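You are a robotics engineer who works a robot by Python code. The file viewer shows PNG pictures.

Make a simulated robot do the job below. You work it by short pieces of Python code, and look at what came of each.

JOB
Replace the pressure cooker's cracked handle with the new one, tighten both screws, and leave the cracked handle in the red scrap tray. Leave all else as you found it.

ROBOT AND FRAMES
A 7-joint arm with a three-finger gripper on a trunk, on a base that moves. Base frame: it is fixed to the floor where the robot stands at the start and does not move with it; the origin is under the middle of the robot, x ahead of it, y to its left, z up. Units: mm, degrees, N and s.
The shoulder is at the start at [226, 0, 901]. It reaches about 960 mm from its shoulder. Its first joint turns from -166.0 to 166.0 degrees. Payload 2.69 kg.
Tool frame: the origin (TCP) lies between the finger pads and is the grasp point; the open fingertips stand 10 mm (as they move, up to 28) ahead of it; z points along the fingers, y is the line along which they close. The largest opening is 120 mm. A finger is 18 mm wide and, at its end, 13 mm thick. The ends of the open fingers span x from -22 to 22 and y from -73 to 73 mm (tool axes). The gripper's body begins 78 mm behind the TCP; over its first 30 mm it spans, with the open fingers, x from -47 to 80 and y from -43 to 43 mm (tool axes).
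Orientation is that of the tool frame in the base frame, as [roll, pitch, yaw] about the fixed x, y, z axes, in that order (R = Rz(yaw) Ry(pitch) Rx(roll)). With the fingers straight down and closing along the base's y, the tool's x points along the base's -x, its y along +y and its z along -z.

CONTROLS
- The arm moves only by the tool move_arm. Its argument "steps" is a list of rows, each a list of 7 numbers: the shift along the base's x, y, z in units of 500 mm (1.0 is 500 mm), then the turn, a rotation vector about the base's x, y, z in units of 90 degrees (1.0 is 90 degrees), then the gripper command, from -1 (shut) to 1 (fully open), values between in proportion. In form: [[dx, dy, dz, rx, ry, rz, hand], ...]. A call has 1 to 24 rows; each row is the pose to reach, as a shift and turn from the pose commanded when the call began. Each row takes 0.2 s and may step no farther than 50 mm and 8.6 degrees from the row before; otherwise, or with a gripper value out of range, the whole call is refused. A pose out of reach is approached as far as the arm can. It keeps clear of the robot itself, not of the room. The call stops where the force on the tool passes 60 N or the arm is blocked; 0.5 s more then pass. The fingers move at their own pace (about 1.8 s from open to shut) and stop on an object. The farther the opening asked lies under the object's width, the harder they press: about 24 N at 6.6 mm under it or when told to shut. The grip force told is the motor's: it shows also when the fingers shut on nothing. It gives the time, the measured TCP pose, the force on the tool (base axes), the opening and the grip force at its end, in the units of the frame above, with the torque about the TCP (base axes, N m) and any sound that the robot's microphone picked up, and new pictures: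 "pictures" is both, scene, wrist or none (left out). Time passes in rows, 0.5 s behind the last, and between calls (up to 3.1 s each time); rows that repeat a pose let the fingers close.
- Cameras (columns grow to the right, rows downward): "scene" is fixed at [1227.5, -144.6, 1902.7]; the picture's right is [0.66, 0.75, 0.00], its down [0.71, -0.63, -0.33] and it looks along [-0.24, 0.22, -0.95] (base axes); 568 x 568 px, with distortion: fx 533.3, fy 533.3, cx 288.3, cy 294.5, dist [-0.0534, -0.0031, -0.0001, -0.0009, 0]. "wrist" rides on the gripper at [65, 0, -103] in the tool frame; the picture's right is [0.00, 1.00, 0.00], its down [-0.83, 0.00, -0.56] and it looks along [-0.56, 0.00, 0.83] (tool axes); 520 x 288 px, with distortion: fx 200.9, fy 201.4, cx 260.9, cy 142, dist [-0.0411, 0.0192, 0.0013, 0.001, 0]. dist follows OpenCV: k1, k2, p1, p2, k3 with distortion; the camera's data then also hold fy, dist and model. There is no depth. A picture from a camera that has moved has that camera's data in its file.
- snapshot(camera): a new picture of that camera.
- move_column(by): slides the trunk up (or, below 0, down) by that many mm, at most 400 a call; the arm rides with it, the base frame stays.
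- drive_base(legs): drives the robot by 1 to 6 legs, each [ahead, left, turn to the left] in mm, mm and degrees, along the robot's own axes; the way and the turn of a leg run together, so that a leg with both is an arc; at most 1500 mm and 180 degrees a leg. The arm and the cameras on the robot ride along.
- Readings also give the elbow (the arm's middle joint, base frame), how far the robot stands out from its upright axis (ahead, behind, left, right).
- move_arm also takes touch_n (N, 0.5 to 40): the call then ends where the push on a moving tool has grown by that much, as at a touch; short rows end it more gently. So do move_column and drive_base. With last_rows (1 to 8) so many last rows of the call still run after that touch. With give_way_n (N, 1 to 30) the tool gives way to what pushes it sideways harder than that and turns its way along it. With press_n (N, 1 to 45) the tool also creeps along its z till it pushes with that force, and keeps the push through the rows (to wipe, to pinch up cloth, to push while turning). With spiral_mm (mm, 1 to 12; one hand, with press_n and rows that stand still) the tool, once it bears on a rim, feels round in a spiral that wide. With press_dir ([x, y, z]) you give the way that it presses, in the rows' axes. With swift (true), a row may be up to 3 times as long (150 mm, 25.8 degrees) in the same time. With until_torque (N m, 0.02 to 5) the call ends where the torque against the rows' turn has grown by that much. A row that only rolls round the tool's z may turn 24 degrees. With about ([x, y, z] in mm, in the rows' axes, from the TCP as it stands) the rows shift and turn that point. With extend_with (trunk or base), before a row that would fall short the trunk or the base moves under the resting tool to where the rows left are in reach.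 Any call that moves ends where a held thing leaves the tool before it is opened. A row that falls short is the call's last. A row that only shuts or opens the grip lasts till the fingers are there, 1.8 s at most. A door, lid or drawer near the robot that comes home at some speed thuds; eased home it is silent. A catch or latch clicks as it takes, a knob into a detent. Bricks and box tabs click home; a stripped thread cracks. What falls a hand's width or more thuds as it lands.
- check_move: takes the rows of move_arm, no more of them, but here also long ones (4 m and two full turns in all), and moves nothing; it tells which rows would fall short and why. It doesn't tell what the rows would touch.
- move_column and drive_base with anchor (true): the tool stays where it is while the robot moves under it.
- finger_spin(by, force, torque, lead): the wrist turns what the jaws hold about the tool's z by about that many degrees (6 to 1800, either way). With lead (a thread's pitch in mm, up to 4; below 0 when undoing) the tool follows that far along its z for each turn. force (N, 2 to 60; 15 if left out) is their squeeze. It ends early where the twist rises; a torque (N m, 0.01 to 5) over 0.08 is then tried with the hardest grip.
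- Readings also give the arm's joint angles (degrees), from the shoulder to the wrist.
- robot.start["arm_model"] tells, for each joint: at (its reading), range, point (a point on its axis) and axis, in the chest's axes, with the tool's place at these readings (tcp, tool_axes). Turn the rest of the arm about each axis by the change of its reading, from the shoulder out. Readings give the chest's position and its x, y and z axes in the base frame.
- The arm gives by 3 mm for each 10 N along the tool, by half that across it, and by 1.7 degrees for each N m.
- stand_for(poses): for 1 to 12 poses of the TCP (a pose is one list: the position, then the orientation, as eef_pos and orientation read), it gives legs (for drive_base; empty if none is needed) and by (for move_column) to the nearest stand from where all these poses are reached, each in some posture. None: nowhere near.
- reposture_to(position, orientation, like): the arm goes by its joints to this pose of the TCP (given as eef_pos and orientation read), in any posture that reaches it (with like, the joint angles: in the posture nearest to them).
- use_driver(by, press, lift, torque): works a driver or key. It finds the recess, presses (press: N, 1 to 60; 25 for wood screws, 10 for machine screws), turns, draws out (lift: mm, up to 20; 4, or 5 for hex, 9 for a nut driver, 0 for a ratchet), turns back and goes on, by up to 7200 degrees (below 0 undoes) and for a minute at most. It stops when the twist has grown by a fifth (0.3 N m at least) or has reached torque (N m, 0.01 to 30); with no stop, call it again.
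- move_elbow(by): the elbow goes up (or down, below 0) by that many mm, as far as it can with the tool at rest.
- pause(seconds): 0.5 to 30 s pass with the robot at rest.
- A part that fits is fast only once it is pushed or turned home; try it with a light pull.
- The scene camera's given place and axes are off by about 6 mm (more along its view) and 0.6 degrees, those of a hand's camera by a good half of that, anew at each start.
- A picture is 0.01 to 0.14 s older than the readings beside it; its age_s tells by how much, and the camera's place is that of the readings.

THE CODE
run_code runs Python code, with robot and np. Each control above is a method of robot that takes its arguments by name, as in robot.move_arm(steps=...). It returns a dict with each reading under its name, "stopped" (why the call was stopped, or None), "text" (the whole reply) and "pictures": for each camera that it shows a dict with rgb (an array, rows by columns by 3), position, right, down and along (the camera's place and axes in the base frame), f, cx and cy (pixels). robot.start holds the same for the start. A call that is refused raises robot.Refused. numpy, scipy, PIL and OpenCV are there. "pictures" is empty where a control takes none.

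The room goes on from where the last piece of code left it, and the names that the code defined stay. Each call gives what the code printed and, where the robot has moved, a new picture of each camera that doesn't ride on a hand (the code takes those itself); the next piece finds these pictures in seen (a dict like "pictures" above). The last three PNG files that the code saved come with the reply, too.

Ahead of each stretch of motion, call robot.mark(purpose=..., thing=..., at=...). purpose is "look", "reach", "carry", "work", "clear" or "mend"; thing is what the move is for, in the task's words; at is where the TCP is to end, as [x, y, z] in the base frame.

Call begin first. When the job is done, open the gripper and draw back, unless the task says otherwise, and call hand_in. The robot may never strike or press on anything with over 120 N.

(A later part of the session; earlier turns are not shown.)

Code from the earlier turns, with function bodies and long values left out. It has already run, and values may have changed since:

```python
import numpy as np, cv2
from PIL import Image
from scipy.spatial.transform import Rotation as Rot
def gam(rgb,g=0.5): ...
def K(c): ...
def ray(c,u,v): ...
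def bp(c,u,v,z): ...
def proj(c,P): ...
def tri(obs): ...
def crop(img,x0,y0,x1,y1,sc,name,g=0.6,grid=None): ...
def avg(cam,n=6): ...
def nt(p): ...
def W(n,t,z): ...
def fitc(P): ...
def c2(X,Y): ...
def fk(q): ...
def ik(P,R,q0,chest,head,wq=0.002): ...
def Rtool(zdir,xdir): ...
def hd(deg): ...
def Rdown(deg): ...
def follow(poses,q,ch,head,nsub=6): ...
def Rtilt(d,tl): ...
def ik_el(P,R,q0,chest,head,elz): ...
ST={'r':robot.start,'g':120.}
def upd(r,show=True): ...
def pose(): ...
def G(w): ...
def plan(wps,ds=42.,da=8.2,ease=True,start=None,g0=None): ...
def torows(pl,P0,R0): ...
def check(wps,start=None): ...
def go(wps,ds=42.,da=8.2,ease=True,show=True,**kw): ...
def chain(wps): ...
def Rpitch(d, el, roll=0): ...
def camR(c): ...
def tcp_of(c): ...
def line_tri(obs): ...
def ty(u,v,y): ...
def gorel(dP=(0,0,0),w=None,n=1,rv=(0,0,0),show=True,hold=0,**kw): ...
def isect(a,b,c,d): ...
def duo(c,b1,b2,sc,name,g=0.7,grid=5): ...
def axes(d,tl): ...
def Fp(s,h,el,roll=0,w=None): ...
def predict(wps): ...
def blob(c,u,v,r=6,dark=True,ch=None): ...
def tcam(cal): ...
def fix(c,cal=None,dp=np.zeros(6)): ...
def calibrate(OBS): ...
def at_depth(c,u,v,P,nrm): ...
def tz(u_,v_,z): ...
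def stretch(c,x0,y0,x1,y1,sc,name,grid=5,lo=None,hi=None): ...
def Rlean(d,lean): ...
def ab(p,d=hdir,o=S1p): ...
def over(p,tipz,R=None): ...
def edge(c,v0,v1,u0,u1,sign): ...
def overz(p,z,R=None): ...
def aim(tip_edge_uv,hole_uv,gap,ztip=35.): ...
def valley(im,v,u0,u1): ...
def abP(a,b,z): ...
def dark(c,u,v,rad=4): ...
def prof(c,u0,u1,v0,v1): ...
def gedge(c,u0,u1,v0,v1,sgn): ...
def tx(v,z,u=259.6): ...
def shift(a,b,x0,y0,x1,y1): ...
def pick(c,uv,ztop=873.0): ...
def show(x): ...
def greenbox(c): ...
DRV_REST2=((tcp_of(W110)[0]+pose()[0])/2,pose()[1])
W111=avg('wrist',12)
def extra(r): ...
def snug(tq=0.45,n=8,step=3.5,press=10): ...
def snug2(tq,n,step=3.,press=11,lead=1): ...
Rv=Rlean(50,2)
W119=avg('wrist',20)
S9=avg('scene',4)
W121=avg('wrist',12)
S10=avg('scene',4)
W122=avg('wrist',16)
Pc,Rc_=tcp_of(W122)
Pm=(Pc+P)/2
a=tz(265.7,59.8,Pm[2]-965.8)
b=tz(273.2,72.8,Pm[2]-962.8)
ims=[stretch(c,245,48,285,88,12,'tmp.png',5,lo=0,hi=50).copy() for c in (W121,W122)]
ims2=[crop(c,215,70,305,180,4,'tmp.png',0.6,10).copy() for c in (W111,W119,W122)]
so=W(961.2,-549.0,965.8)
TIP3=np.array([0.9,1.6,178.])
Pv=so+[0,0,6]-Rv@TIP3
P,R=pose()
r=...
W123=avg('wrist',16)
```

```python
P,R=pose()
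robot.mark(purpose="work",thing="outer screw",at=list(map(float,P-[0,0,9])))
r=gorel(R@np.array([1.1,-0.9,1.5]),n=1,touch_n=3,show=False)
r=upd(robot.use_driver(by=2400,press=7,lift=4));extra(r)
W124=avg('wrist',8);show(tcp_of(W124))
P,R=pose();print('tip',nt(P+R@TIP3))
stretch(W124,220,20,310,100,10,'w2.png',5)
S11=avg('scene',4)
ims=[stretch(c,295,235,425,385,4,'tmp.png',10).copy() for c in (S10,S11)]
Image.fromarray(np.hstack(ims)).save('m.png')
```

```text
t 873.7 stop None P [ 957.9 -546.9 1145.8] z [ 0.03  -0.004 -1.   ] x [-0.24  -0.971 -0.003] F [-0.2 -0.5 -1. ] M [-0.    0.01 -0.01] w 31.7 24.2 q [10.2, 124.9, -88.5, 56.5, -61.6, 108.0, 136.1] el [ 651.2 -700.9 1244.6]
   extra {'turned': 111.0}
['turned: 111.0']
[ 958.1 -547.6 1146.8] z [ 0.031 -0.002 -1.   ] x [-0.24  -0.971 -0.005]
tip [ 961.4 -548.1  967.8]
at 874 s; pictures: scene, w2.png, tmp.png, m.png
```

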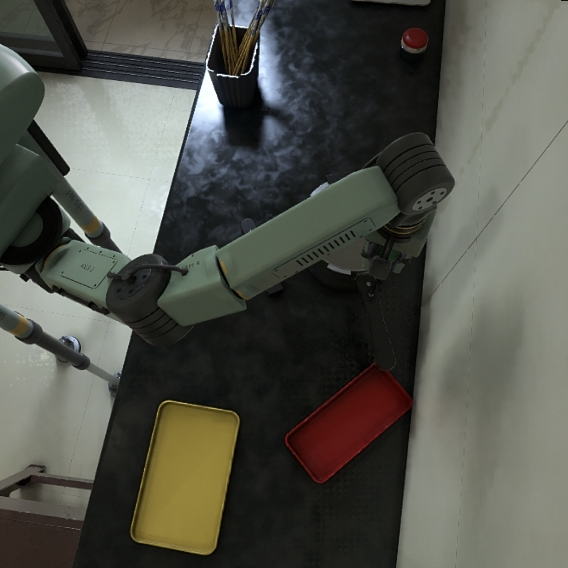

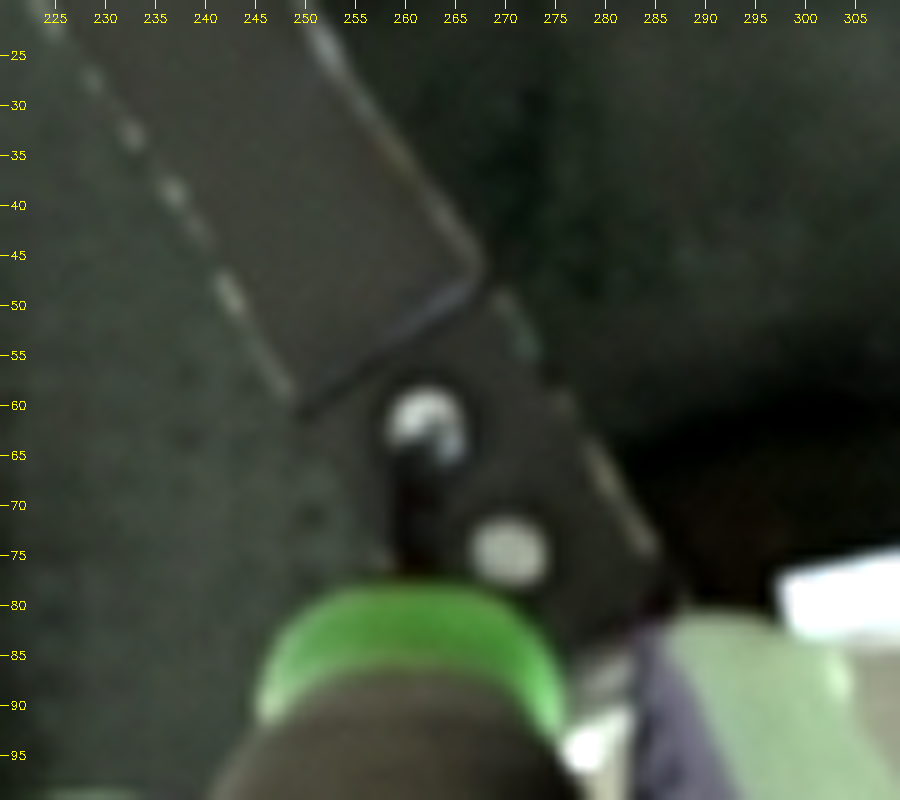

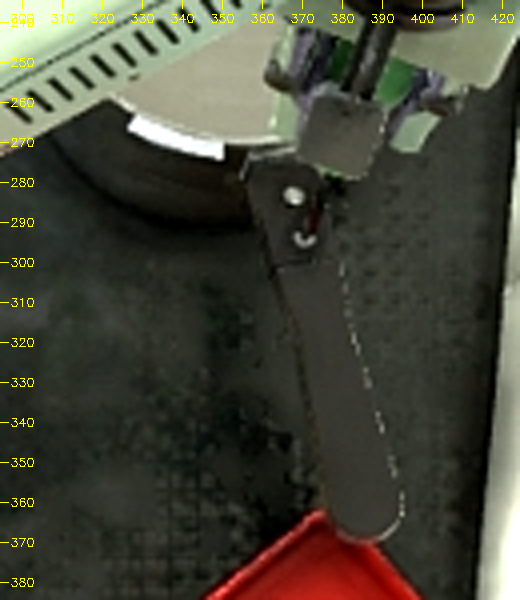

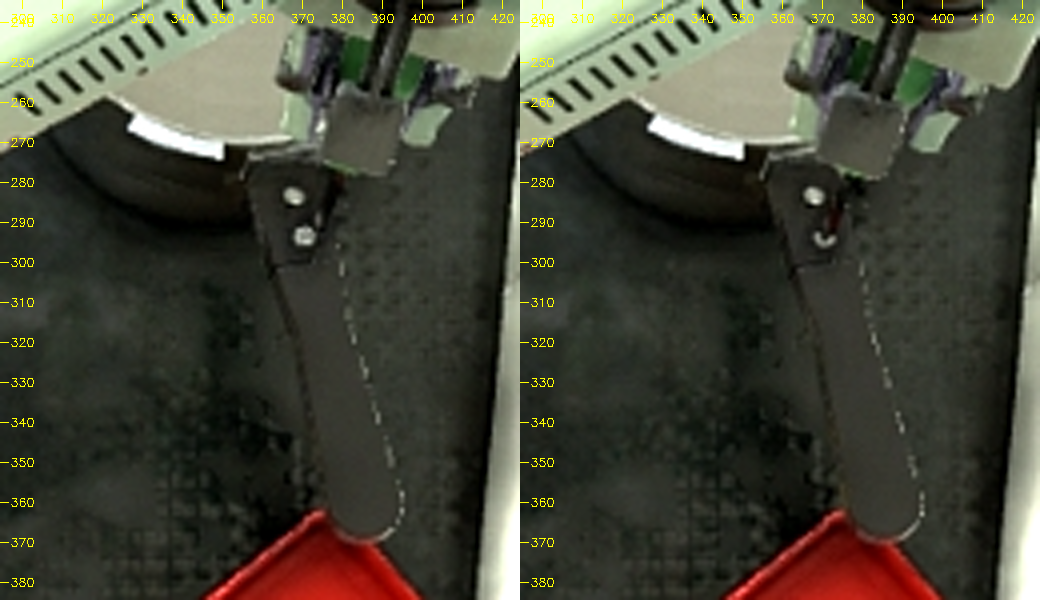

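```python
W124=avg('wrist',16)
stretch(W124,245,48,285,88,14,'w2.png',5,lo=0,hi=60)
TIP4=np.array([1.8,1.5,178.])
def back(deg,lift,dxy=(0,0)):
    P,R=pose();z=R[:,2];d=R@np.array([dxy[0],dxy[1],0]);n=int(np.ceil(deg/23))
    rows=[[*map(float,-z*lift*0.7/500),0,0,0,-1]] if lift>2.5 else []
    rows+=[[*map(float,(-z*lift+d*min(1,k/3))/500),*map(float,-z*deg*k/n/90),-1] for k in range(1,n+1)]
    return upd(robot.move_arm(steps=rows,swift=True,about=list(map(float,R@TIP4))))
s=tz(262.2,62.2,180.5);print(s)
r=back(176,2.0,(s-TIP4)[:2])
W125=avg('wrist',12);show(tcp_of(W125))
stretch(W125,245,48,285,88,14,'w3.png',5,lo=0,hi=60)
```

```text
[  3.1   2.4 180.5]
t 875.8 stop None P [ 951.7 -551.3 1148.3] z [ 0.03  -0.004 -1.   ] x [0.314 0.949 0.005] F [-0.4 -0.2 -0.9] M [ 0.03  0.02 -0.01] w 31.7 23.6 q [10.2, 117.9, -75.0, 57.8, -73.4, 115.1, -36.0] el [ 667.9 -713.2 1214.7]
   extra {"joints allow a turn about the tool's z of": [210.0, -130.0]}
[ 952.5 -552.3 1148.4] z [ 0.027 -0.004 -1.   ] x [0.316 0.949 0.004]
at 876 s; pictures: scene, w2.png, w3.png
```

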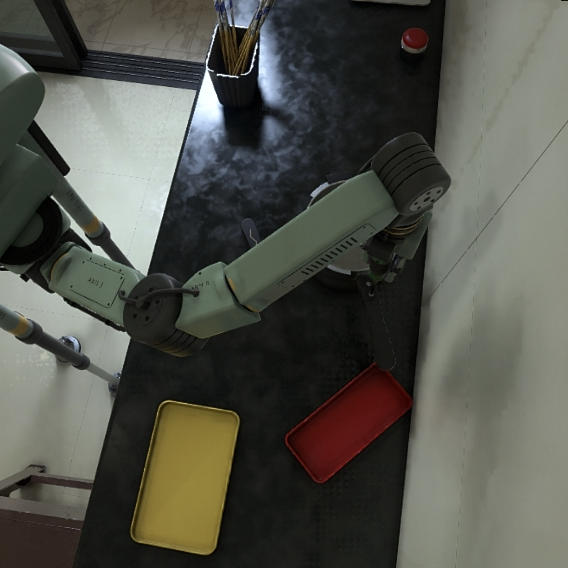

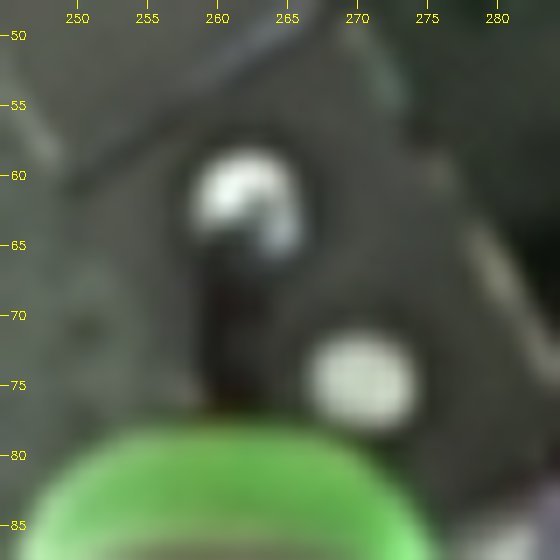

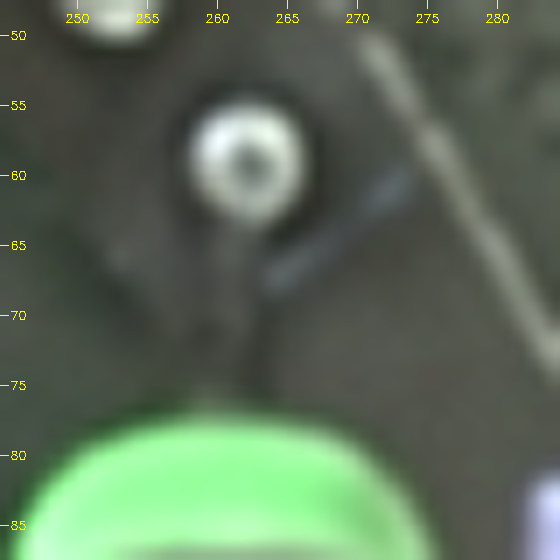

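```python
TIPk=np.array([0.2,1.5,178.])
def scr(c,u0=261.5,v0=62,rad=7):
    im=c['rgb'].mean(2);u,v=int(u0),int(v0);p=im[v-rad:v+rad+1,u-rad:u+rad+1]
    return p
s=tz(262.2,59.3,182.5);print(s)
P,R=pose()
d=s-TIP4;d[2]=1.0
r=gorel(R@d,n=2,touch_n=3)
W126=avg('wrist',12);show(tcp_of(W126))
stretch(W126,245,48,285,88,14,'w3.png',5,lo=0,hi=60)
```

```text
[  6.4   2.4 182.5]
t 876.5 stop None P [ 954.8 -547.2 1147. ] z [ 0.029 -0.002 -1.   ] x [0.307 0.952 0.007] F [ 0.1  0.4 -1.4] M [-0.03 -0.    0.02] w 31.7 23.8 q [9.4, 117.9, -75.3, 57.1, -73.6, 115.1, -36.4] el [ 673.9 -707.3 1215.3]
   extra {"joints allow a turn about the tool's z of": [210.0, -130.0]}
[ 953.8 -547.4 1147.9] z [ 0.028 -0.004 -1.   ] x [0.308 0.951 0.004]
at 877 s; pictures: scene, w3.png
```

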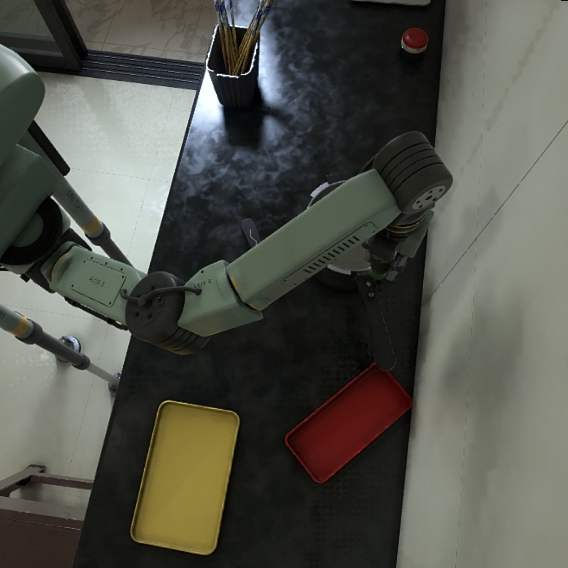

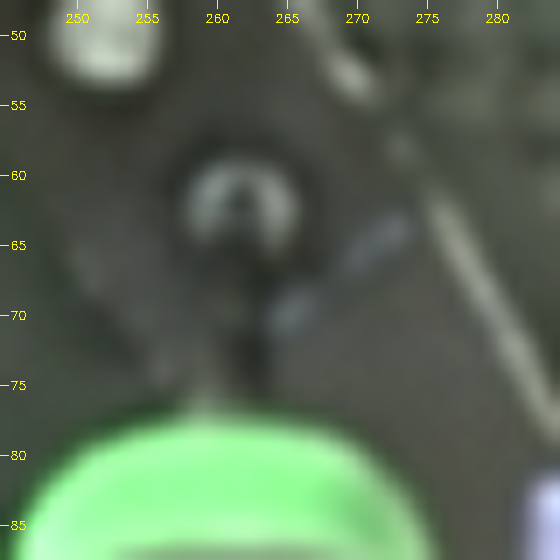

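```python
def fwd(deg,press=6,lead=3,step=8.2,**kw):
    P,R=pose();z=R[:,2];n=int(np.ceil(deg/step))
    rows=[[0,0,0,0,0,0,-1]]*lead+[[0,0,0,*map(float,z*deg*k/n/90),-1] for k in range(1,n+1)]
    return upd(robot.move_arm(steps=rows,press_n=press,about=list(map(float,R@TIPk)),**kw))
r=fwd(80,until_torque=0.35)
W127=avg('wrist',12);show(tcp_of(W127))
stretch(W127,245,48,285,88,14,'w3.png',5,lo=0,hi=60)
S12=avg('scene',4);print(shift(S11,S12,372,305,400,372))
```

```text
t 879.5 stop None P [ 955.8 -546.2 1142.5] z [ 0.022  0.004 -1.   ] x [ 0.99  -0.139  0.021] F [-1.1 -0.8  5.3] M [-0.04  0.01 -0.01] w 31.7 23.9 q [10.2, 121.0, -82.1, 57.2, -67.1, 111.1, 42.3] el [ 660.4 -706.9 1224.7]
   extra {"joints allow a turn about the tool's z of": [130.0, -210.0]}
[ 955.9 -547.8 1141. ] z [ 0.022  0.005 -1.   ] x [ 0.99  -0.14   0.021]
(0.974, array([0.  , 0.03], dtype=float32))
at 880 s; pictures: scene, w3.png
```

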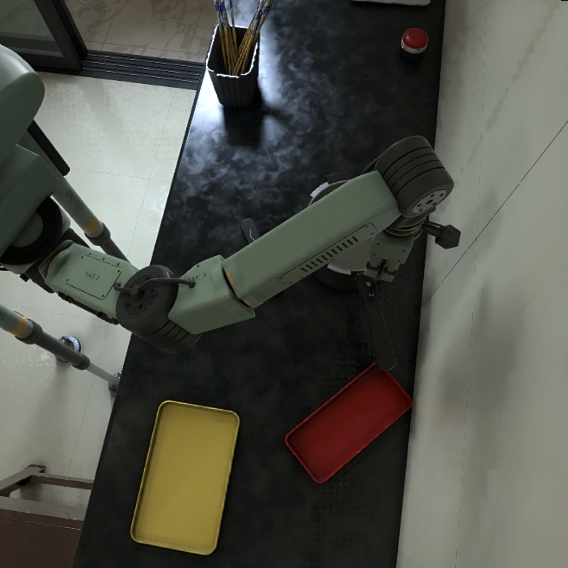

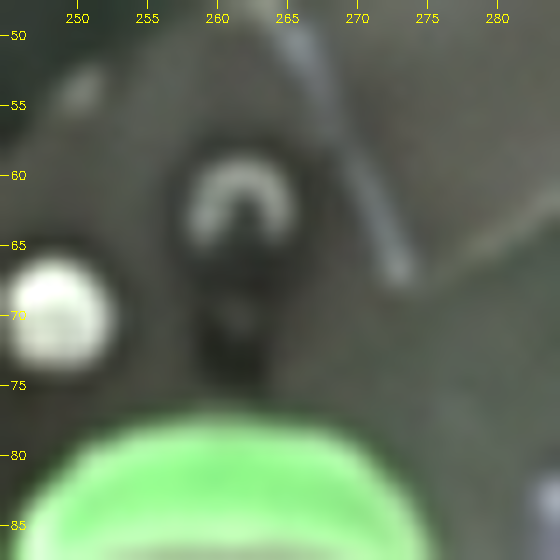

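```python
TIP4=tz(261.7,62.7,176.5).astype(float);print(TIP4);TIP4[2]=178
TIPk=np.array([TIP4[0]-1.6,TIP4[1],178.])
r=fwd(105,lead=0,until_torque=0.35)
W128=avg('wrist',12);show(tcp_of(W128))
stretch(W128,245,48,285,88,14,'w3.png',5,lo=0,hi=60)
```

```text
[  3.2   1.7 176.5]
t 882.6 stop None P [ 958.9 -546.9 1141.7] z [ 0.024 -0.002 -1.   ] x [-0.391 -0.92  -0.007] F [ 0.1 -0.6  6.2] M [-0.15 -0.02  0.01] w 31.7 23.9 q [9.8, 125.1, -90.2, 56.2, -60.5, 107.5, 144.8] el [ 654.3 -698.4 1245.3]
   extra {"joints allow a turn about the tool's z of": [20.0, -320.0]}
[ 959.9 -546.8 1140.7] z [ 0.024 -0.004 -1.   ] x [-0.389 -0.921 -0.006]
at 883 s; pictures: scene, w3.png
```

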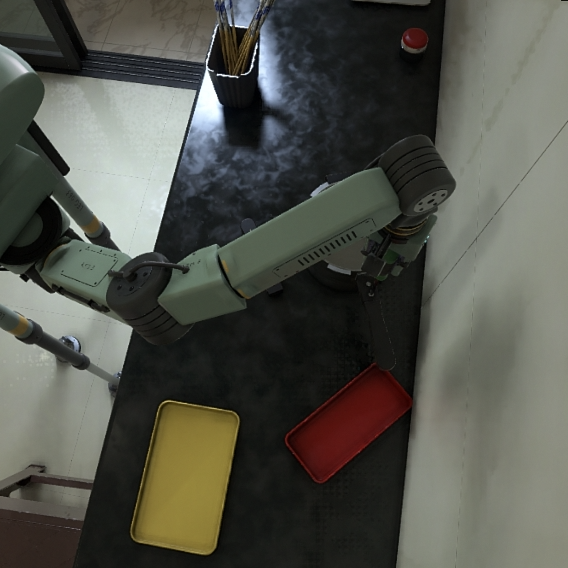

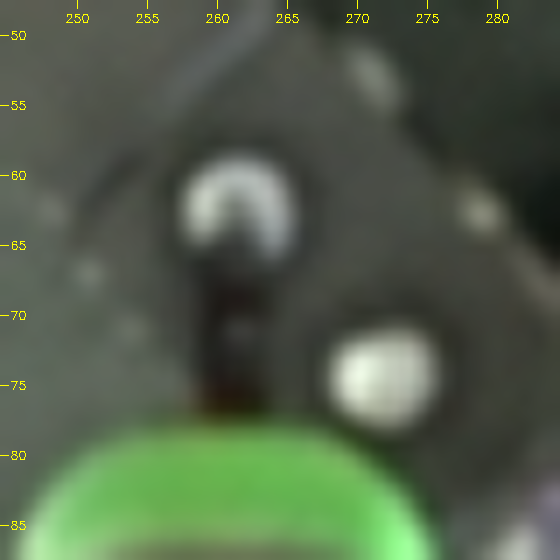

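```python
def back(deg,lift):
    P,R=pose();z=R[:,2];n=int(np.ceil(deg/23))
    rows=[[*map(float,-z*lift*0.9/500),0,0,0,-1],[*map(float,-z*lift/500),0,0,0,-1]]
    rows+=[[*map(float,(-z*lift)/500),*map(float,-z*deg*k/n/90),-1] for k in range(1,n+1)]
    return upd(robot.move_arm(steps=rows,swift=True,about=list(map(float,R@TIPk))))
def head(c,u0=261.6,v0=62):
    im=cv2.resize(c['rgb'].mean(2).astype(np.float32)[45:80,245:280],None,fx=8,fy=8,interpolation=cv2.INTER_CUBIC)
    yy,xx=np.mgrid[:280,:280];U=245+(xx+.5)/8-.5;V=45+(yy+.5)/8-.5
    best=None
    th=np.radians(np.arange(-110,111,10))
    from scipy.ndimage import map_coordinates as mc
    g=c['rgb'].mean(2)
    for u in np.arange(u0-5,u0+5,.1):
        for v in np.arange(v0-5,v0+5,.1):
            a=mc(g,[v-2.7*np.cos(th),u+2.7*np.sin(th)],order=1);b=mc(g,[v-4.7*np.cos(th),u+4.7*np.sin(th)],order=1)
            sc=np.minimum(a-b,25).mean()
            if best is None or sc>best[0]: best=(sc,u,v)
    return np.round(best,2)
print(head(W126),head(W127),head(W128))
r=back(270,7.5)
W129=avg('wrist',10);show(tcp_of(W129));print(head(W129))
stretch(W129,245,48,285,88,14,'w3.png',5,lo=0,hi=60)
```

```text
[ 13.4 261.7  62.5] [ 16.24 261.7   62.6 ] [ 23.43 261.5   62.6 ]
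t 885.9 stop None P [ 959.3 -550.4 1144.9] z [ 0.026  0.002 -1.   ] x [-0.919  0.394 -0.023] F [-0.7  0.4 -1.1] M [-0.01  0.01 -0.01] w 31.7 24.0 q [8.9, 117.0, -74.7, 56.1, -75.0, 115.4, -121.9] el [ 670.3 -704.  1211.5]
   extra {"joints allow a turn about the tool's z of": [290.0, -50.0]}
[ 958.9 -551.9 1145.9] z [ 0.027  0.001 -1.   ] x [-0.919  0.394 -0.024]
[ 18.82 260.5   61.6 ]
at 886 s; pictures: scene, w3.png
```

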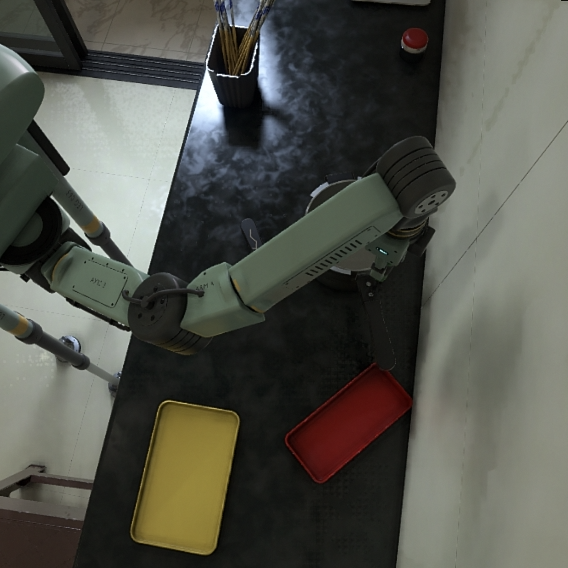

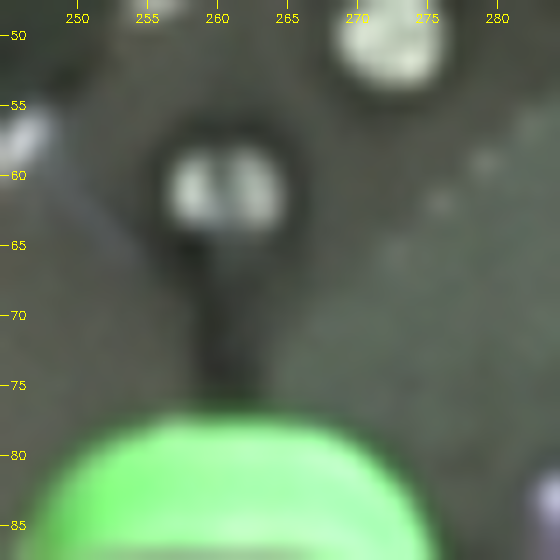

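```python
def centre(c,z=180.7,thr=0.7):
    sc,u,v=head(c);d=tz(u,v,z)-TIP4;d[2]=0;print('head',sc,u,v,'off',d)
    assert sc>8 and np.linalg.norm(d)<5
    if np.linalg.norm(d)>thr: gorel(pose()[1]@d,n=1,show=False)
    return d
def stroke(deg=270,press=6,tq=0.3):
    r=fwd(deg/2,press=press,lead=3,step=8.0,until_torque=tq)
    if not r['stopped']: r=fwd(deg/2,press=press,lead=0,step=8.0,until_torque=tq)
    c=avg('wrist',6);print('   z',round((tcp_of(c)[0][2]+pose()[0][2])/2,1),'head',head(c));return r,c
off=centre(W129)
r,c=stroke()
stretch(c,245,48,285,88,14,'w3.png',5,lo=0,hi=60)
```

```text
head 18.82 260.5 61.6 off [ 0.6 -1.6  0. ]
t 891.0 stop None P [ 953.7 -547.8 1141.3] z [ 0.034  0.008 -0.999] x [0.926 0.376 0.035] F [-1.1  0.1  5.2] M [ 0.04  0.1  -0.04] w 31.7 23.8 q [12.0, 123.0, -84.8, 59.6, -63.6, 108.2, 12.2] el [ 654.4 -712.9 1237.1]
   extra {"joints allow a turn about the tool's z of": [160.0, -180.0]}
t 894.8 stop None P [ 958.8 -548.9 1140.9] z [ 0.029  0.01  -1.   ] x [-0.391 -0.92  -0.021] F [-0.7 -0.7  7.2] M [-0.12  0.08  0.03] w 31.7 23.9 q [11.2, 125.1, -89.6, 57.5, -59.8, 106.4, 145.0] el [ 654.5 -705.4 1248.8]
   extra {"joints allow a turn about the tool's z of": [20.0, -320.0]}
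   z 1140.6 head [ 22.36 261.5   62.5 ]
at 895 s; pictures: scene, w3.png
```

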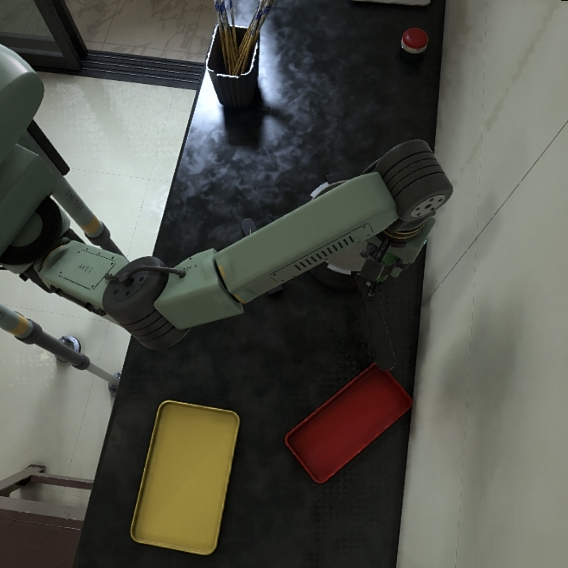

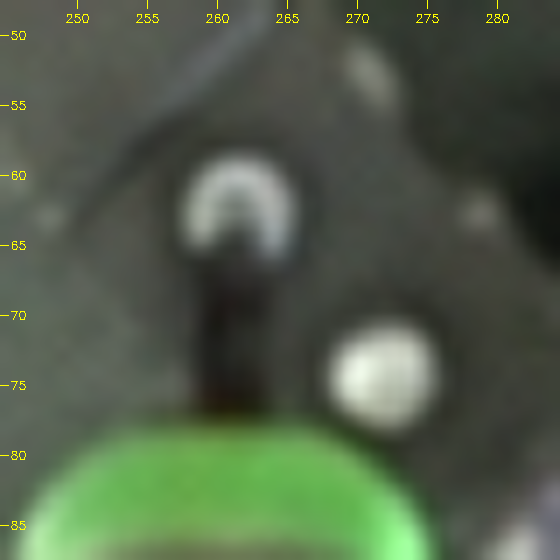

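```python
def back(deg,lift,comp=np.zeros(3)):
    P,R=pose();z=R[:,2];n=int(np.ceil(deg/23))
    Rf=Rot.from_rotvec(-z*np.radians(deg)).as_matrix()@R;d=Rf@comp
    rows=[[*map(float,-z*lift*0.9/500),0,0,0,-1],[*map(float,-z*lift/500),0,0,0,-1]]
    rows+=[[*map(float,(-z*lift+d*k/n)/500),*map(float,-z*deg*k/n/90),-1] for k in range(1,n+1)]
    return upd(robot.move_arm(steps=rows,swift=True,about=list(map(float,R@TIPk))),False)
comp=off*0.7
for i in range(3):
    r=back(270,7.5,comp)
    if r['stopped']: print(r['stopped']);break
    o=centre(avg('wrist',8),thr=0.9);comp=comp+0.5*o
    r,c=stroke()
    if r['stopped'] or np.hypot(*(head(c)[1:]-[261.6,62.6]))>0.8: break
stretch(c,245,48,285,88,14,'w3.png',5,lo=0,hi=60)
S13=avg('scene',4);print(shift(S12,S13,372,305,400,372))
```

```text
head 19.68 261.5 61.7 off [ 0.5 -0.3  0. ]
t 902.7 stop None P [ 953.5 -548.4 1141.3] z [ 0.029  0.004 -1.   ] x [0.927 0.374 0.028] F [-0.3 -0.8  4.1] M [-0.04  0.03  0.01] w 31.7 23.8 q [11.6, 122.7, -84.5, 59.0, -64.1, 108.8, 12.4] el [ 654.4 -710.5 1237. ]
   extra {"joints allow a turn about the tool's z of": [160.0, -180.0]}
t 906.5 stop None P [ 957.2 -550.2 1140.1] z [ 0.033  0.011 -0.999] x [-0.391 -0.92  -0.023] F [-0.6  1.3  5.6] M [ 0.17 -0.02 -0.02] w 31.7 24.0 q [11.3, 125.0, -89.4, 57.8, -60.1, 106.4, 145.1] el [ 652.5 -708.1 1243.4]
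   extra {"joints allow a turn about the tool's z of": [20.0, -320.0]}
   z 1140.2 head [ 21.36 261.5   62.5 ]
head 20.07 261.3 63.5 off [-1.9 -0.5  0. ]
t 915.1 stop None P [ 954.4 -550.4 1137.5] z [ 0.032  0.019 -0.999] x [0.926 0.376 0.037] F [-0.7  1.   4.9] M [ 0.05  0.02 -0.02] w 31.7 23.5 q [12.5, 122.8, -84.5, 59.5, -63.3, 108.0, 12.0] el [ 655.8 -718.4 1239. ]
   extra {"joints allow a turn about the tool's z of": [160.0, -180.0]}
t 919.0 stop None P [ 959.3 -552.2 1139.8] z [ 0.031  0.029 -0.999] x [-0.39  -0.92  -0.038] F [-0.3 -0.4  4.6] M [-0.01  0.16 -0.03] w 31.7 23.7 q [11.8, 125.0, -89.5, 57.5, -59.2, 106.1, 144.7] el [ 647.3 -708.7 1242.2]
   extra {"joints allow a turn about the tool's z of": [20.0, -320.0]}
   z 1139.6 head [ 17.13 261.4   62.7 ]
head 20.75 262.4 62.4 off [-0.4  1.   0. ]
t 927.4 stop None P [ 955.2 -550.7 1138.4] z [ 0.025  0.023 -0.999] x [0.927 0.374 0.031] F [-0.7  1.   7.2] M [0.04 0.13 0.01] w 31.7 24.0 q [12.2, 121.6, -83.1, 59.0, -64.6, 109.0, 12.1] el [ 657.6 -716.4 1230.2]
   extra {"joints allow a turn about the tool's z of": [160.0, -180.0]}
t 931.3 stop None P [ 959.  -552.4 1138.4] z [ 0.024  0.022 -0.999] x [-0.389 -0.921 -0.03 ] F [0.1 0.6 6.9] M [-0.04 -0.17  0.  ] w 31.7 24.0 q [11.5, 125.1, -90.1, 57.3, -59.0, 106.2, 144.5] el [ 648.5 -706.  1243.8]
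   extra {"joints allow a turn about the tool's z of": [20.0, -320.0]}
   z 1138.7 head [ 14.91 261.3   63.1 ]
(0.776, array([ 0.01, -0.04], dtype=float32))
at 931 s; pictures: scene, w3.png
```

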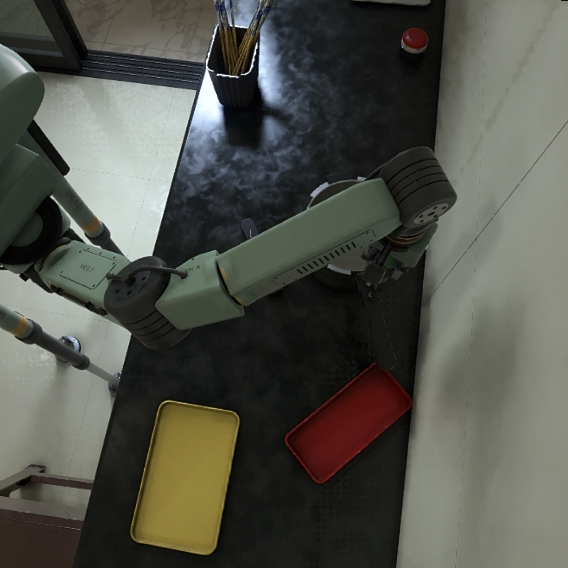

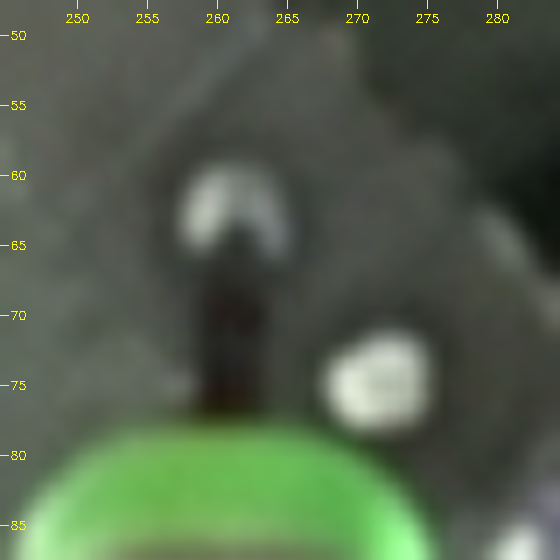

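```python
r=back(270,7.5,comp)
o=centre(avg('wrist',8),thr=0.9)
r,c=stroke(press=7.5,tq=0.3)
stretch(c,245,48,285,88,14,'w3.png',5,lo=0,hi=60)
S14=avg('scene',4)
ims=[stretch(c_,295,235,425,385,4,'tmp.png',10).copy() for c_ in (S13,S14)]
Image.fromarray(np.hstack(ims)).save('m.png')
```

```text
head 20.85 262.7 62.6 off [-0.7  1.4  0. ]
t 939.7 stop None P [ 955.2 -551.2 1138.5] z [ 0.023  0.026 -0.999] x [0.925 0.379 0.031] F [-0.9  0.1  5.9] M [ 0.   -0.11  0.06] w 31.7 24.3 q [12.1, 121.2, -82.5, 58.7, -65.1, 109.4, 11.9] el [ 657.7 -715.8 1229.1]
   extra {"joints allow a turn about the tool's z of": [160.0, -180.0]}
t 946.6 stop stopped in row 17: the torque grew by the amount asked; the commanded pose is now the measured one P [ 959.9 -551.3 1138.7] z [ 0.016  0.029 -0.999] x [-0.194 -0.98  -0.031] F [-0.6  0.7 -0.2] M [-0.01  0.06  0.04] w 31.7 23.9 q [11.1, 124.8, -89.9, 56.5, -59.0, 106.6, 132.5] el [ 652.9 -703.5 1241.8]
   extra {"joints allow a turn about the tool's z of": [40.0, -300.0], 'stopped in row 17': 'the torque grew by the amount asked; the commanded pose is now the measured one'}
   z 1138.7 head [ 17.03 261.5   62.5 ]
at 947 s; pictures: scene, w3.png, tmp.png, m.png
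```

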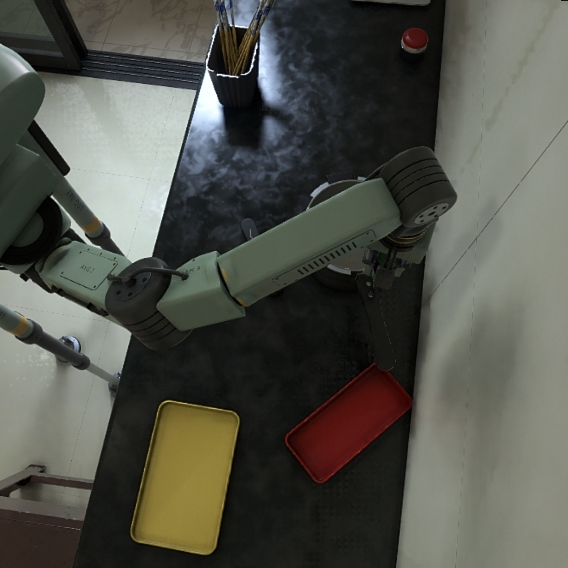

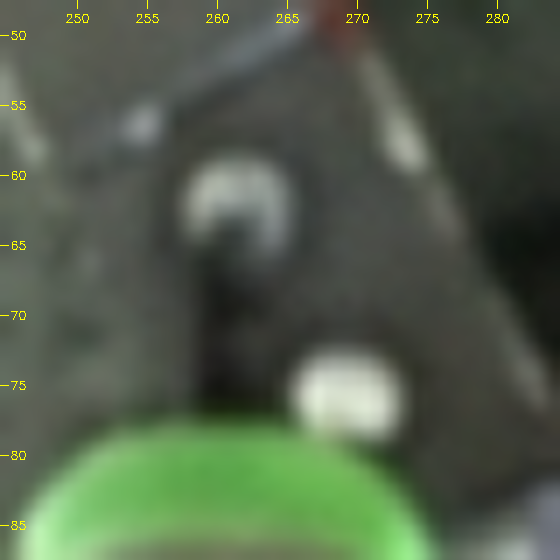

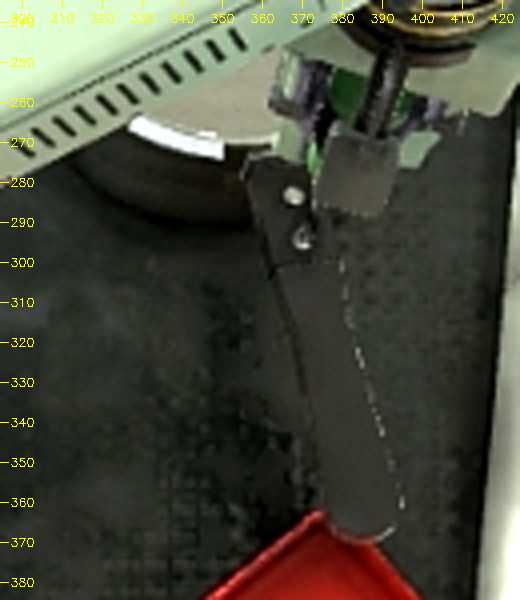

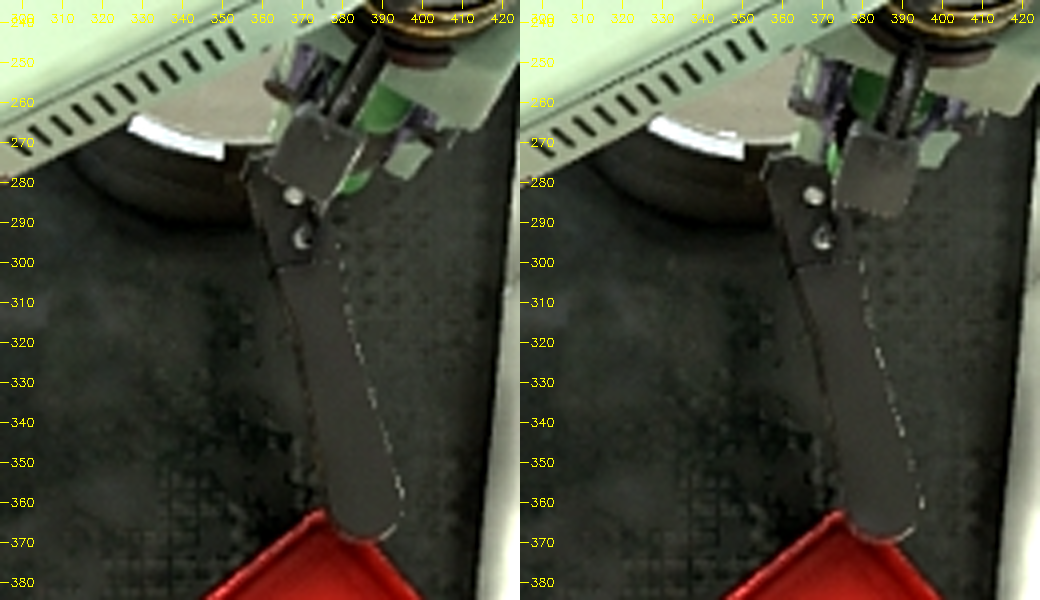

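```python
r=fwd(30,press=8.5,lead=4,step=2.5,until_torque=0.42)
c=avg('wrist',6);print('   z',round((tcp_of(c)[0][2]+pose()[0][2])/2,1),'head',head(c))
S15=avg('scene',4)
ims=[stretch(c_,295,235,425,385,4,'tmp.png',10).copy() for c_ in (S14,S15)]
Image.fromarray(np.hstack(ims)).save('m.png')
```

```text
t 950.1 stop stopped in row 11: the torque grew by the amount asked; the commanded pose is now the measured one P [ 960.  -551.8 1138.7] z [ 0.008  0.032 -0.999] x [-0.4   -0.916 -0.033] F [-0.4  0.1 -1.2] M [0.03 0.05 0.  ] w 31.7 24.3 q [10.7, 124.8, -90.5, 55.7, -58.6, 107.1, 144.5] el [ 652.7 -704.6 1242.5]
   extra {"joints allow a turn about the tool's z of": [20.0, -320.0], 'stopped in row 11': 'the torque grew by the amount asked; the commanded pose is now the measured one'}
   z 1138.7 head [ 12.94 261.6   61.9 ]
at 950 s; pictures: scene, tmp.png, m.png
```

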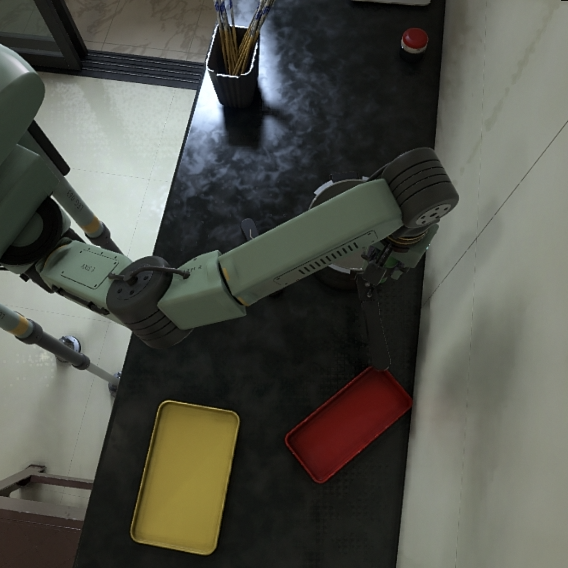

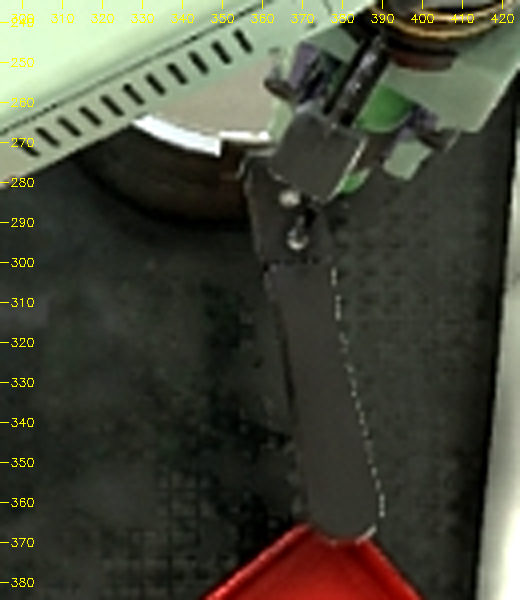

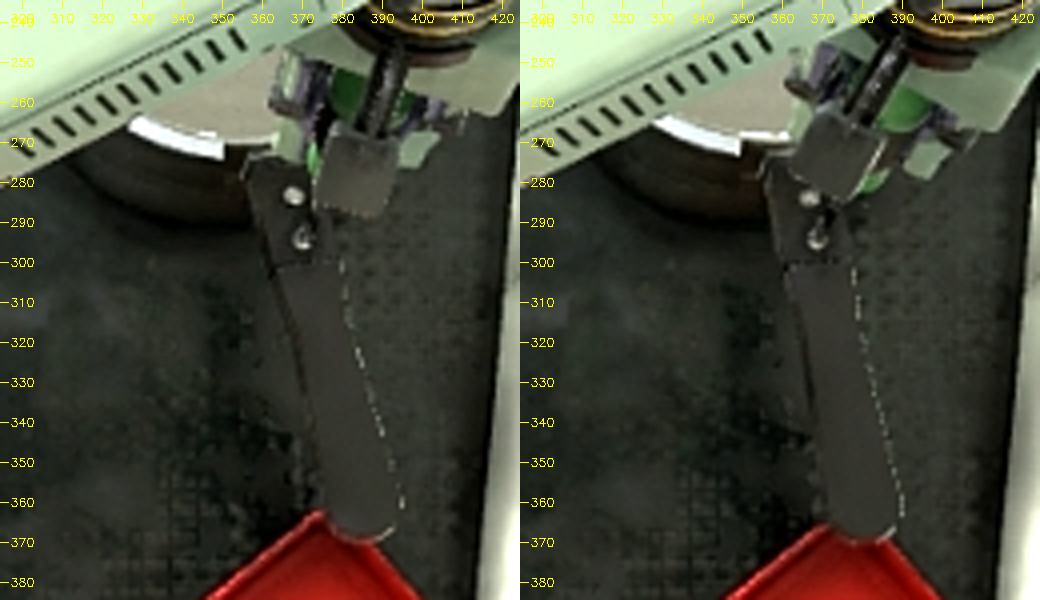

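```python
P,R=pose();Pr,Rr=DRV_REST2;show(DRV_REST2)
Rd=Rpitch(17.3,14.4,-5)
wps=[(P+[0,0,12],R,0),(W(935,-590,1158),Rlean(-70,2),0),(W(880,-680,1158),Rpitch(-5,86),0),(W(820,-790,1115),Rpitch(20,64),0),(W(808,-846,1015),Rpitch(18,30,-3),0),(Pr+[0,0,38],Rpitch(17.3,16,-5),0),(Pr+[0,0,10],Rd,0)]
print(chain(wps));predict(wps)
for p_,R_,_ in plan(wps): print(nt(p_+R_@TIPk),end=' ')
```

```text
[ 831.1 -836.4  901.1] z [ 0.925  0.29  -0.246] x [0.209 0.153 0.966]
every row is in reach
[  9. 124. -89.  53. -60. 109. 142.] el [ 657.9 -698.8 1240.3] wr [ 961.9 -561.3 1380.1]
[ 10. 124. -87.  53. -62. 110. 134.] el [ 656.4 -700.8 1241.2] wr [ 956.9 -561.6 1386.6]
[ 11. 124. -86.  55. -62. 111. 127.] el [ 652.8 -707.7 1242.1] wr [ 950.7 -565.7 1390.3]
[ 13. 124. -84.  57. -63. 111. 119.] el [ 647.7 -717.4 1242.9] wr [ 943.3 -572.2 1392.5]
[ 16. 124. -82.  60. -63. 111. 112.] el [ 642.1 -728.5 1242.9] wr [ 935.8 -580.2 1393.1]
[ 18. 124. -81.  62. -64. 111. 104.] el [ 636.5 -739.4 1242.1] wr [ 928.3 -588.3 1393.3]
[ 20. 123. -79.  64. -64. 111.  96.] el [ 631.8 -749.  1240.6] wr [ 921.9 -596.1 1393.2]
[ 22. 123. -77.  66. -65. 111.  89.] el [ 627.1 -758.3 1238.6] wr [ 915.5 -604.1 1393.2]
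[ 24. 122. -76.  67. -66. 111.  81.] el [ 622.2 -767.8 1236.3] wr [ 908.9 -612.8 1393.2]
[ 26. 121. -74.  69. -66. 112.  73.] el [ 616.8 -777.7 1233.6] wr [ 901.8 -622.2 1393.1]
[ 28. 120. -72.  71. -67. 112.  65.] el [ 610.9 -787.9 1230.4] wr [ 894.3 -632.7 1393. ]
[ 30. 120. -70.  73. -67. 113.  57.] el [ 604.3 -798.6 1226.7] wr [ 886.1 -644.4 1393. ]
[ 32. 119. -68.  75. -68. 113.  49.] el [ 596.8 -809.9 1222.5] wr [ 877.2 -657.7 1392.9]
[ 35. 118. -67.  76. -68. 114.  41.] el [ 588.2 -821.8 1217.5] wr [ 867.3 -672.7 1392.8]
[ 40. 115. -63.  82. -70. 112.  34.] el [ 567.5 -845.2 1208. ] wr [ 841.9 -695.2 1389.8]
[ 48. 111. -58.  89. -71. 108.  28.] el [ 534.8 -877.5 1187.8] wr [ 804.7 -730.2 1378.3]
[ 55. 106. -54.  95. -73. 105.  20.] el [ 500.2 -906.2 1158.2] wr [ 767.7 -770.5 1360.4]
[ 60. 100. -52. 100. -75. 102.  12.] el [ 470.  -926.7 1123.4] wr [ 735.8 -808.8 1338.5]
[ 65.  94. -50. 105. -77.  98.   6.] el [ 443.1 -939.9 1085.1] wr [ 706.2 -837.5 1311.3]
[ 69.  86. -49. 111. -81.  92.   4.] el [ 413.5 -947.1 1038. ] wr [ 674.2 -861.7 1273.8]
[ 74.  78. -49. 116. -85.  86.  -0.] el [ 387.  -944.5  984.1] wr [ 646.6 -883.2 1228.4]
[ 77.  68. -50. 120. -89.  81.  -5.] el [ 366.  -930.5  926. ] wr [ 625.2 -900.2 1176.5]
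[ 80.  58. -53. 123. -93.  75. -12.] el [ 352.8 -903.9  866.3] wr [ 612.5 -910.  1118.1]
[ 82.  48. -57. 125. -98.  69. -19.] el [ 350.9 -866.7  811. ] wr [ 615.4 -906.  1054.6]
[  86.   38.  -62.  125. -101.   65.  -28.] el [ 347.4 -819.5  763.3] wr [ 614.5 -903.9  992.2]
[  88.   34.  -64.  124. -101.   64.  -32.] el [ 345.8 -801.3  749.2] wr [ 613.5 -904.2  969.6]
[ 959.3 -547.4  973.6] [ 958.  -552.1  976.4] [ 954.7 -559.8  978.2] [ 950.3 -569.5  979.3] [ 945.5 -580.   979.9] [ 941.  -590.1  980.1] [ 936.6 -599.3  980.1] [ 932.2 -608.4  980.1] [ 927.6 -617.9  980.2] [ 922.7 -627.8  980.3] [ 917.3 -638.5  980.3] [ 911.3 -650.2  980.4] [ 904.5 -663.1  980.5] [ 896.8 -677.4  980.5] [ 896.7 -693.5  980.1] [ 896.3 -716.   975.4] [ 893.8 -740.1  967.9] [ 893.3 -759.   959.6] [ 902.5 -769.9  953.8] [ 916.3 -781.1  948.6] [ 929.8 -790.9  941.8] [ 943.9 -797.6  934. ] [ 960.5 -799.4  924.3] [ 984.  -791.5  906.4] [ 995.9 -786.7  883.8] [ 996.6 -786.5  868.5]
at 950 s; pictures: scene
```

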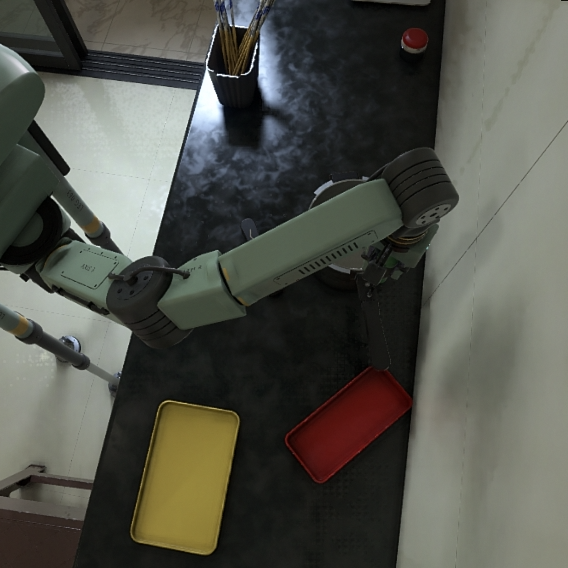

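```python
for dd in ((30,35,19),(52,35,19)):
    wps=[(P+[0,0,12],R,0),(W(935,-590,1158),Rlean(-45,2),0),(W(880,-680,1158),Rpitch(dd[0],86),0),(W(820,-790,1115),Rpitch(dd[1],66),0),(W(808,-846,1015),Rpitch(dd[2],30,-3),0),(Pr+[0,0,38],Rpitch(17.3,16,-5),0),(Pr+[0,0,10],Rd,0)]
    import io,contextlib
    f=io.StringIO()
    with contextlib.redirect_stdout(f): predict(wps)
    print(dd,'\n'.join(f.getvalue().split('\n')[-6:]))
```

```text
(30, 35, 19) [ 77.  68. -50. 118. -87.  81. -10.] el [ 367.8 -929.3  922.3] wr [ 627.4 -909.9 1173.5]
[ 80.  58. -53. 122. -92.  75. -13.] el [ 354.  -904.2  866.6] wr [ 613.4 -912.9 1118.5]
[ 82.  48. -57. 124. -98.  69. -19.] el [ 351.8 -866.7  810.9] wr [ 615.8 -907.3 1054.9]
[  86.   37.  -62.  125. -101.   65.  -28.] el [ 348.1 -819.   762.8] wr [ 614.5 -903.9  992.3]
[  88.   34.  -64.  124. -101.   64.  -32.] el [ 346.4 -800.7  748.6] wr [ 613.5 -904.2  969.6]

(52, 35, 19) [ 80.  71. -53. 118. -85.  77. -10.] el [ 352.4 -933.8  939.6] wr [ 627.3 -909.9 1173.4]
[ 83.  62. -56. 122. -90.  71. -13.] el [ 337.9 -911.4  884. ] wr [ 613.4 -912.9 1118.4]
[ 85.  52. -61. 124. -96.  65. -19.] el [ 335.7 -877.7  827.8] wr [ 615.8 -907.3 1054.8]
[ 89.  41. -67. 125. -99.  60. -28.] el [ 331.6 -833.5  778.2] wr [ 614.5 -903.9  992.3]
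[ 91.  38. -69. 124. -99.  60. -31.] el [ 329.4 -816.5  763.5] wr [ 613.5 -904.2  969.6]
at 950 s; pictures: none, as the robot has not moved
```

```python
robot.mark(purpose="carry",thing="screwdriver",at=list(map(float,Pr)))
ST['g']=0
wps=[(P+[0,0,13],R,0),(W(935,-590,1158),Rlean(-62,2),0),(W(880,-680,1158),Rpitch(10,86),0),(W(820,-790,1115),Rpitch(26,64),0),(W(810,-845,1005),Rpitch(18,28,-3),0)]
r=go(wps)
S16=avg('scene',8)
stretch(S16,290,160,425,385,5,'s2.png',10)
f=io.StringIO()
with contextlib.redirect_stdout(f): predict([(Pr+[0,0,38],Rpitch(17.3,16,-5),0),(Pr,Rd,0)])
print(f.getvalue())
```

```text
t 956.1 stop None P [ 810.6 -845.2 1008.3] z [ 0.84   0.267 -0.473] x [0.434 0.195 0.88 ] F [-0.3 -0.2 -1.9] M [-0.06  0.04  0.  ] w 31.7 23.6 q [84.2, 63.4, -58.0, 122.8, -90.1, 68.7, -10.8] el [ 331.6 -914.2  893.7]
   extra {"joints allow a turn about the tool's z of": [180.0, -160.0]}
[ 85.  59. -60. 124. -93.  65. -13.] el [ 330.7 -902.4  866.5] wr [ 615.6 -905.7 1089.4]
[ 87.  50. -65. 125. -97.  60. -21.] el [ 328.  -868.7  815.8] wr [ 617.  -903.4 1030.5]
[ 91.  42. -70. 124. -98.  58. -29.] el [ 322.2 -832.8  777.8] wr [ 614.1 -904.   979.1]
[ 93.  39. -72. 124. -98.  57. -32.] el [ 320.2 -818.9  765.8] wr [ 613.5 -904.2  959.6]
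at 956 s; pictures: scene, s2.png
```

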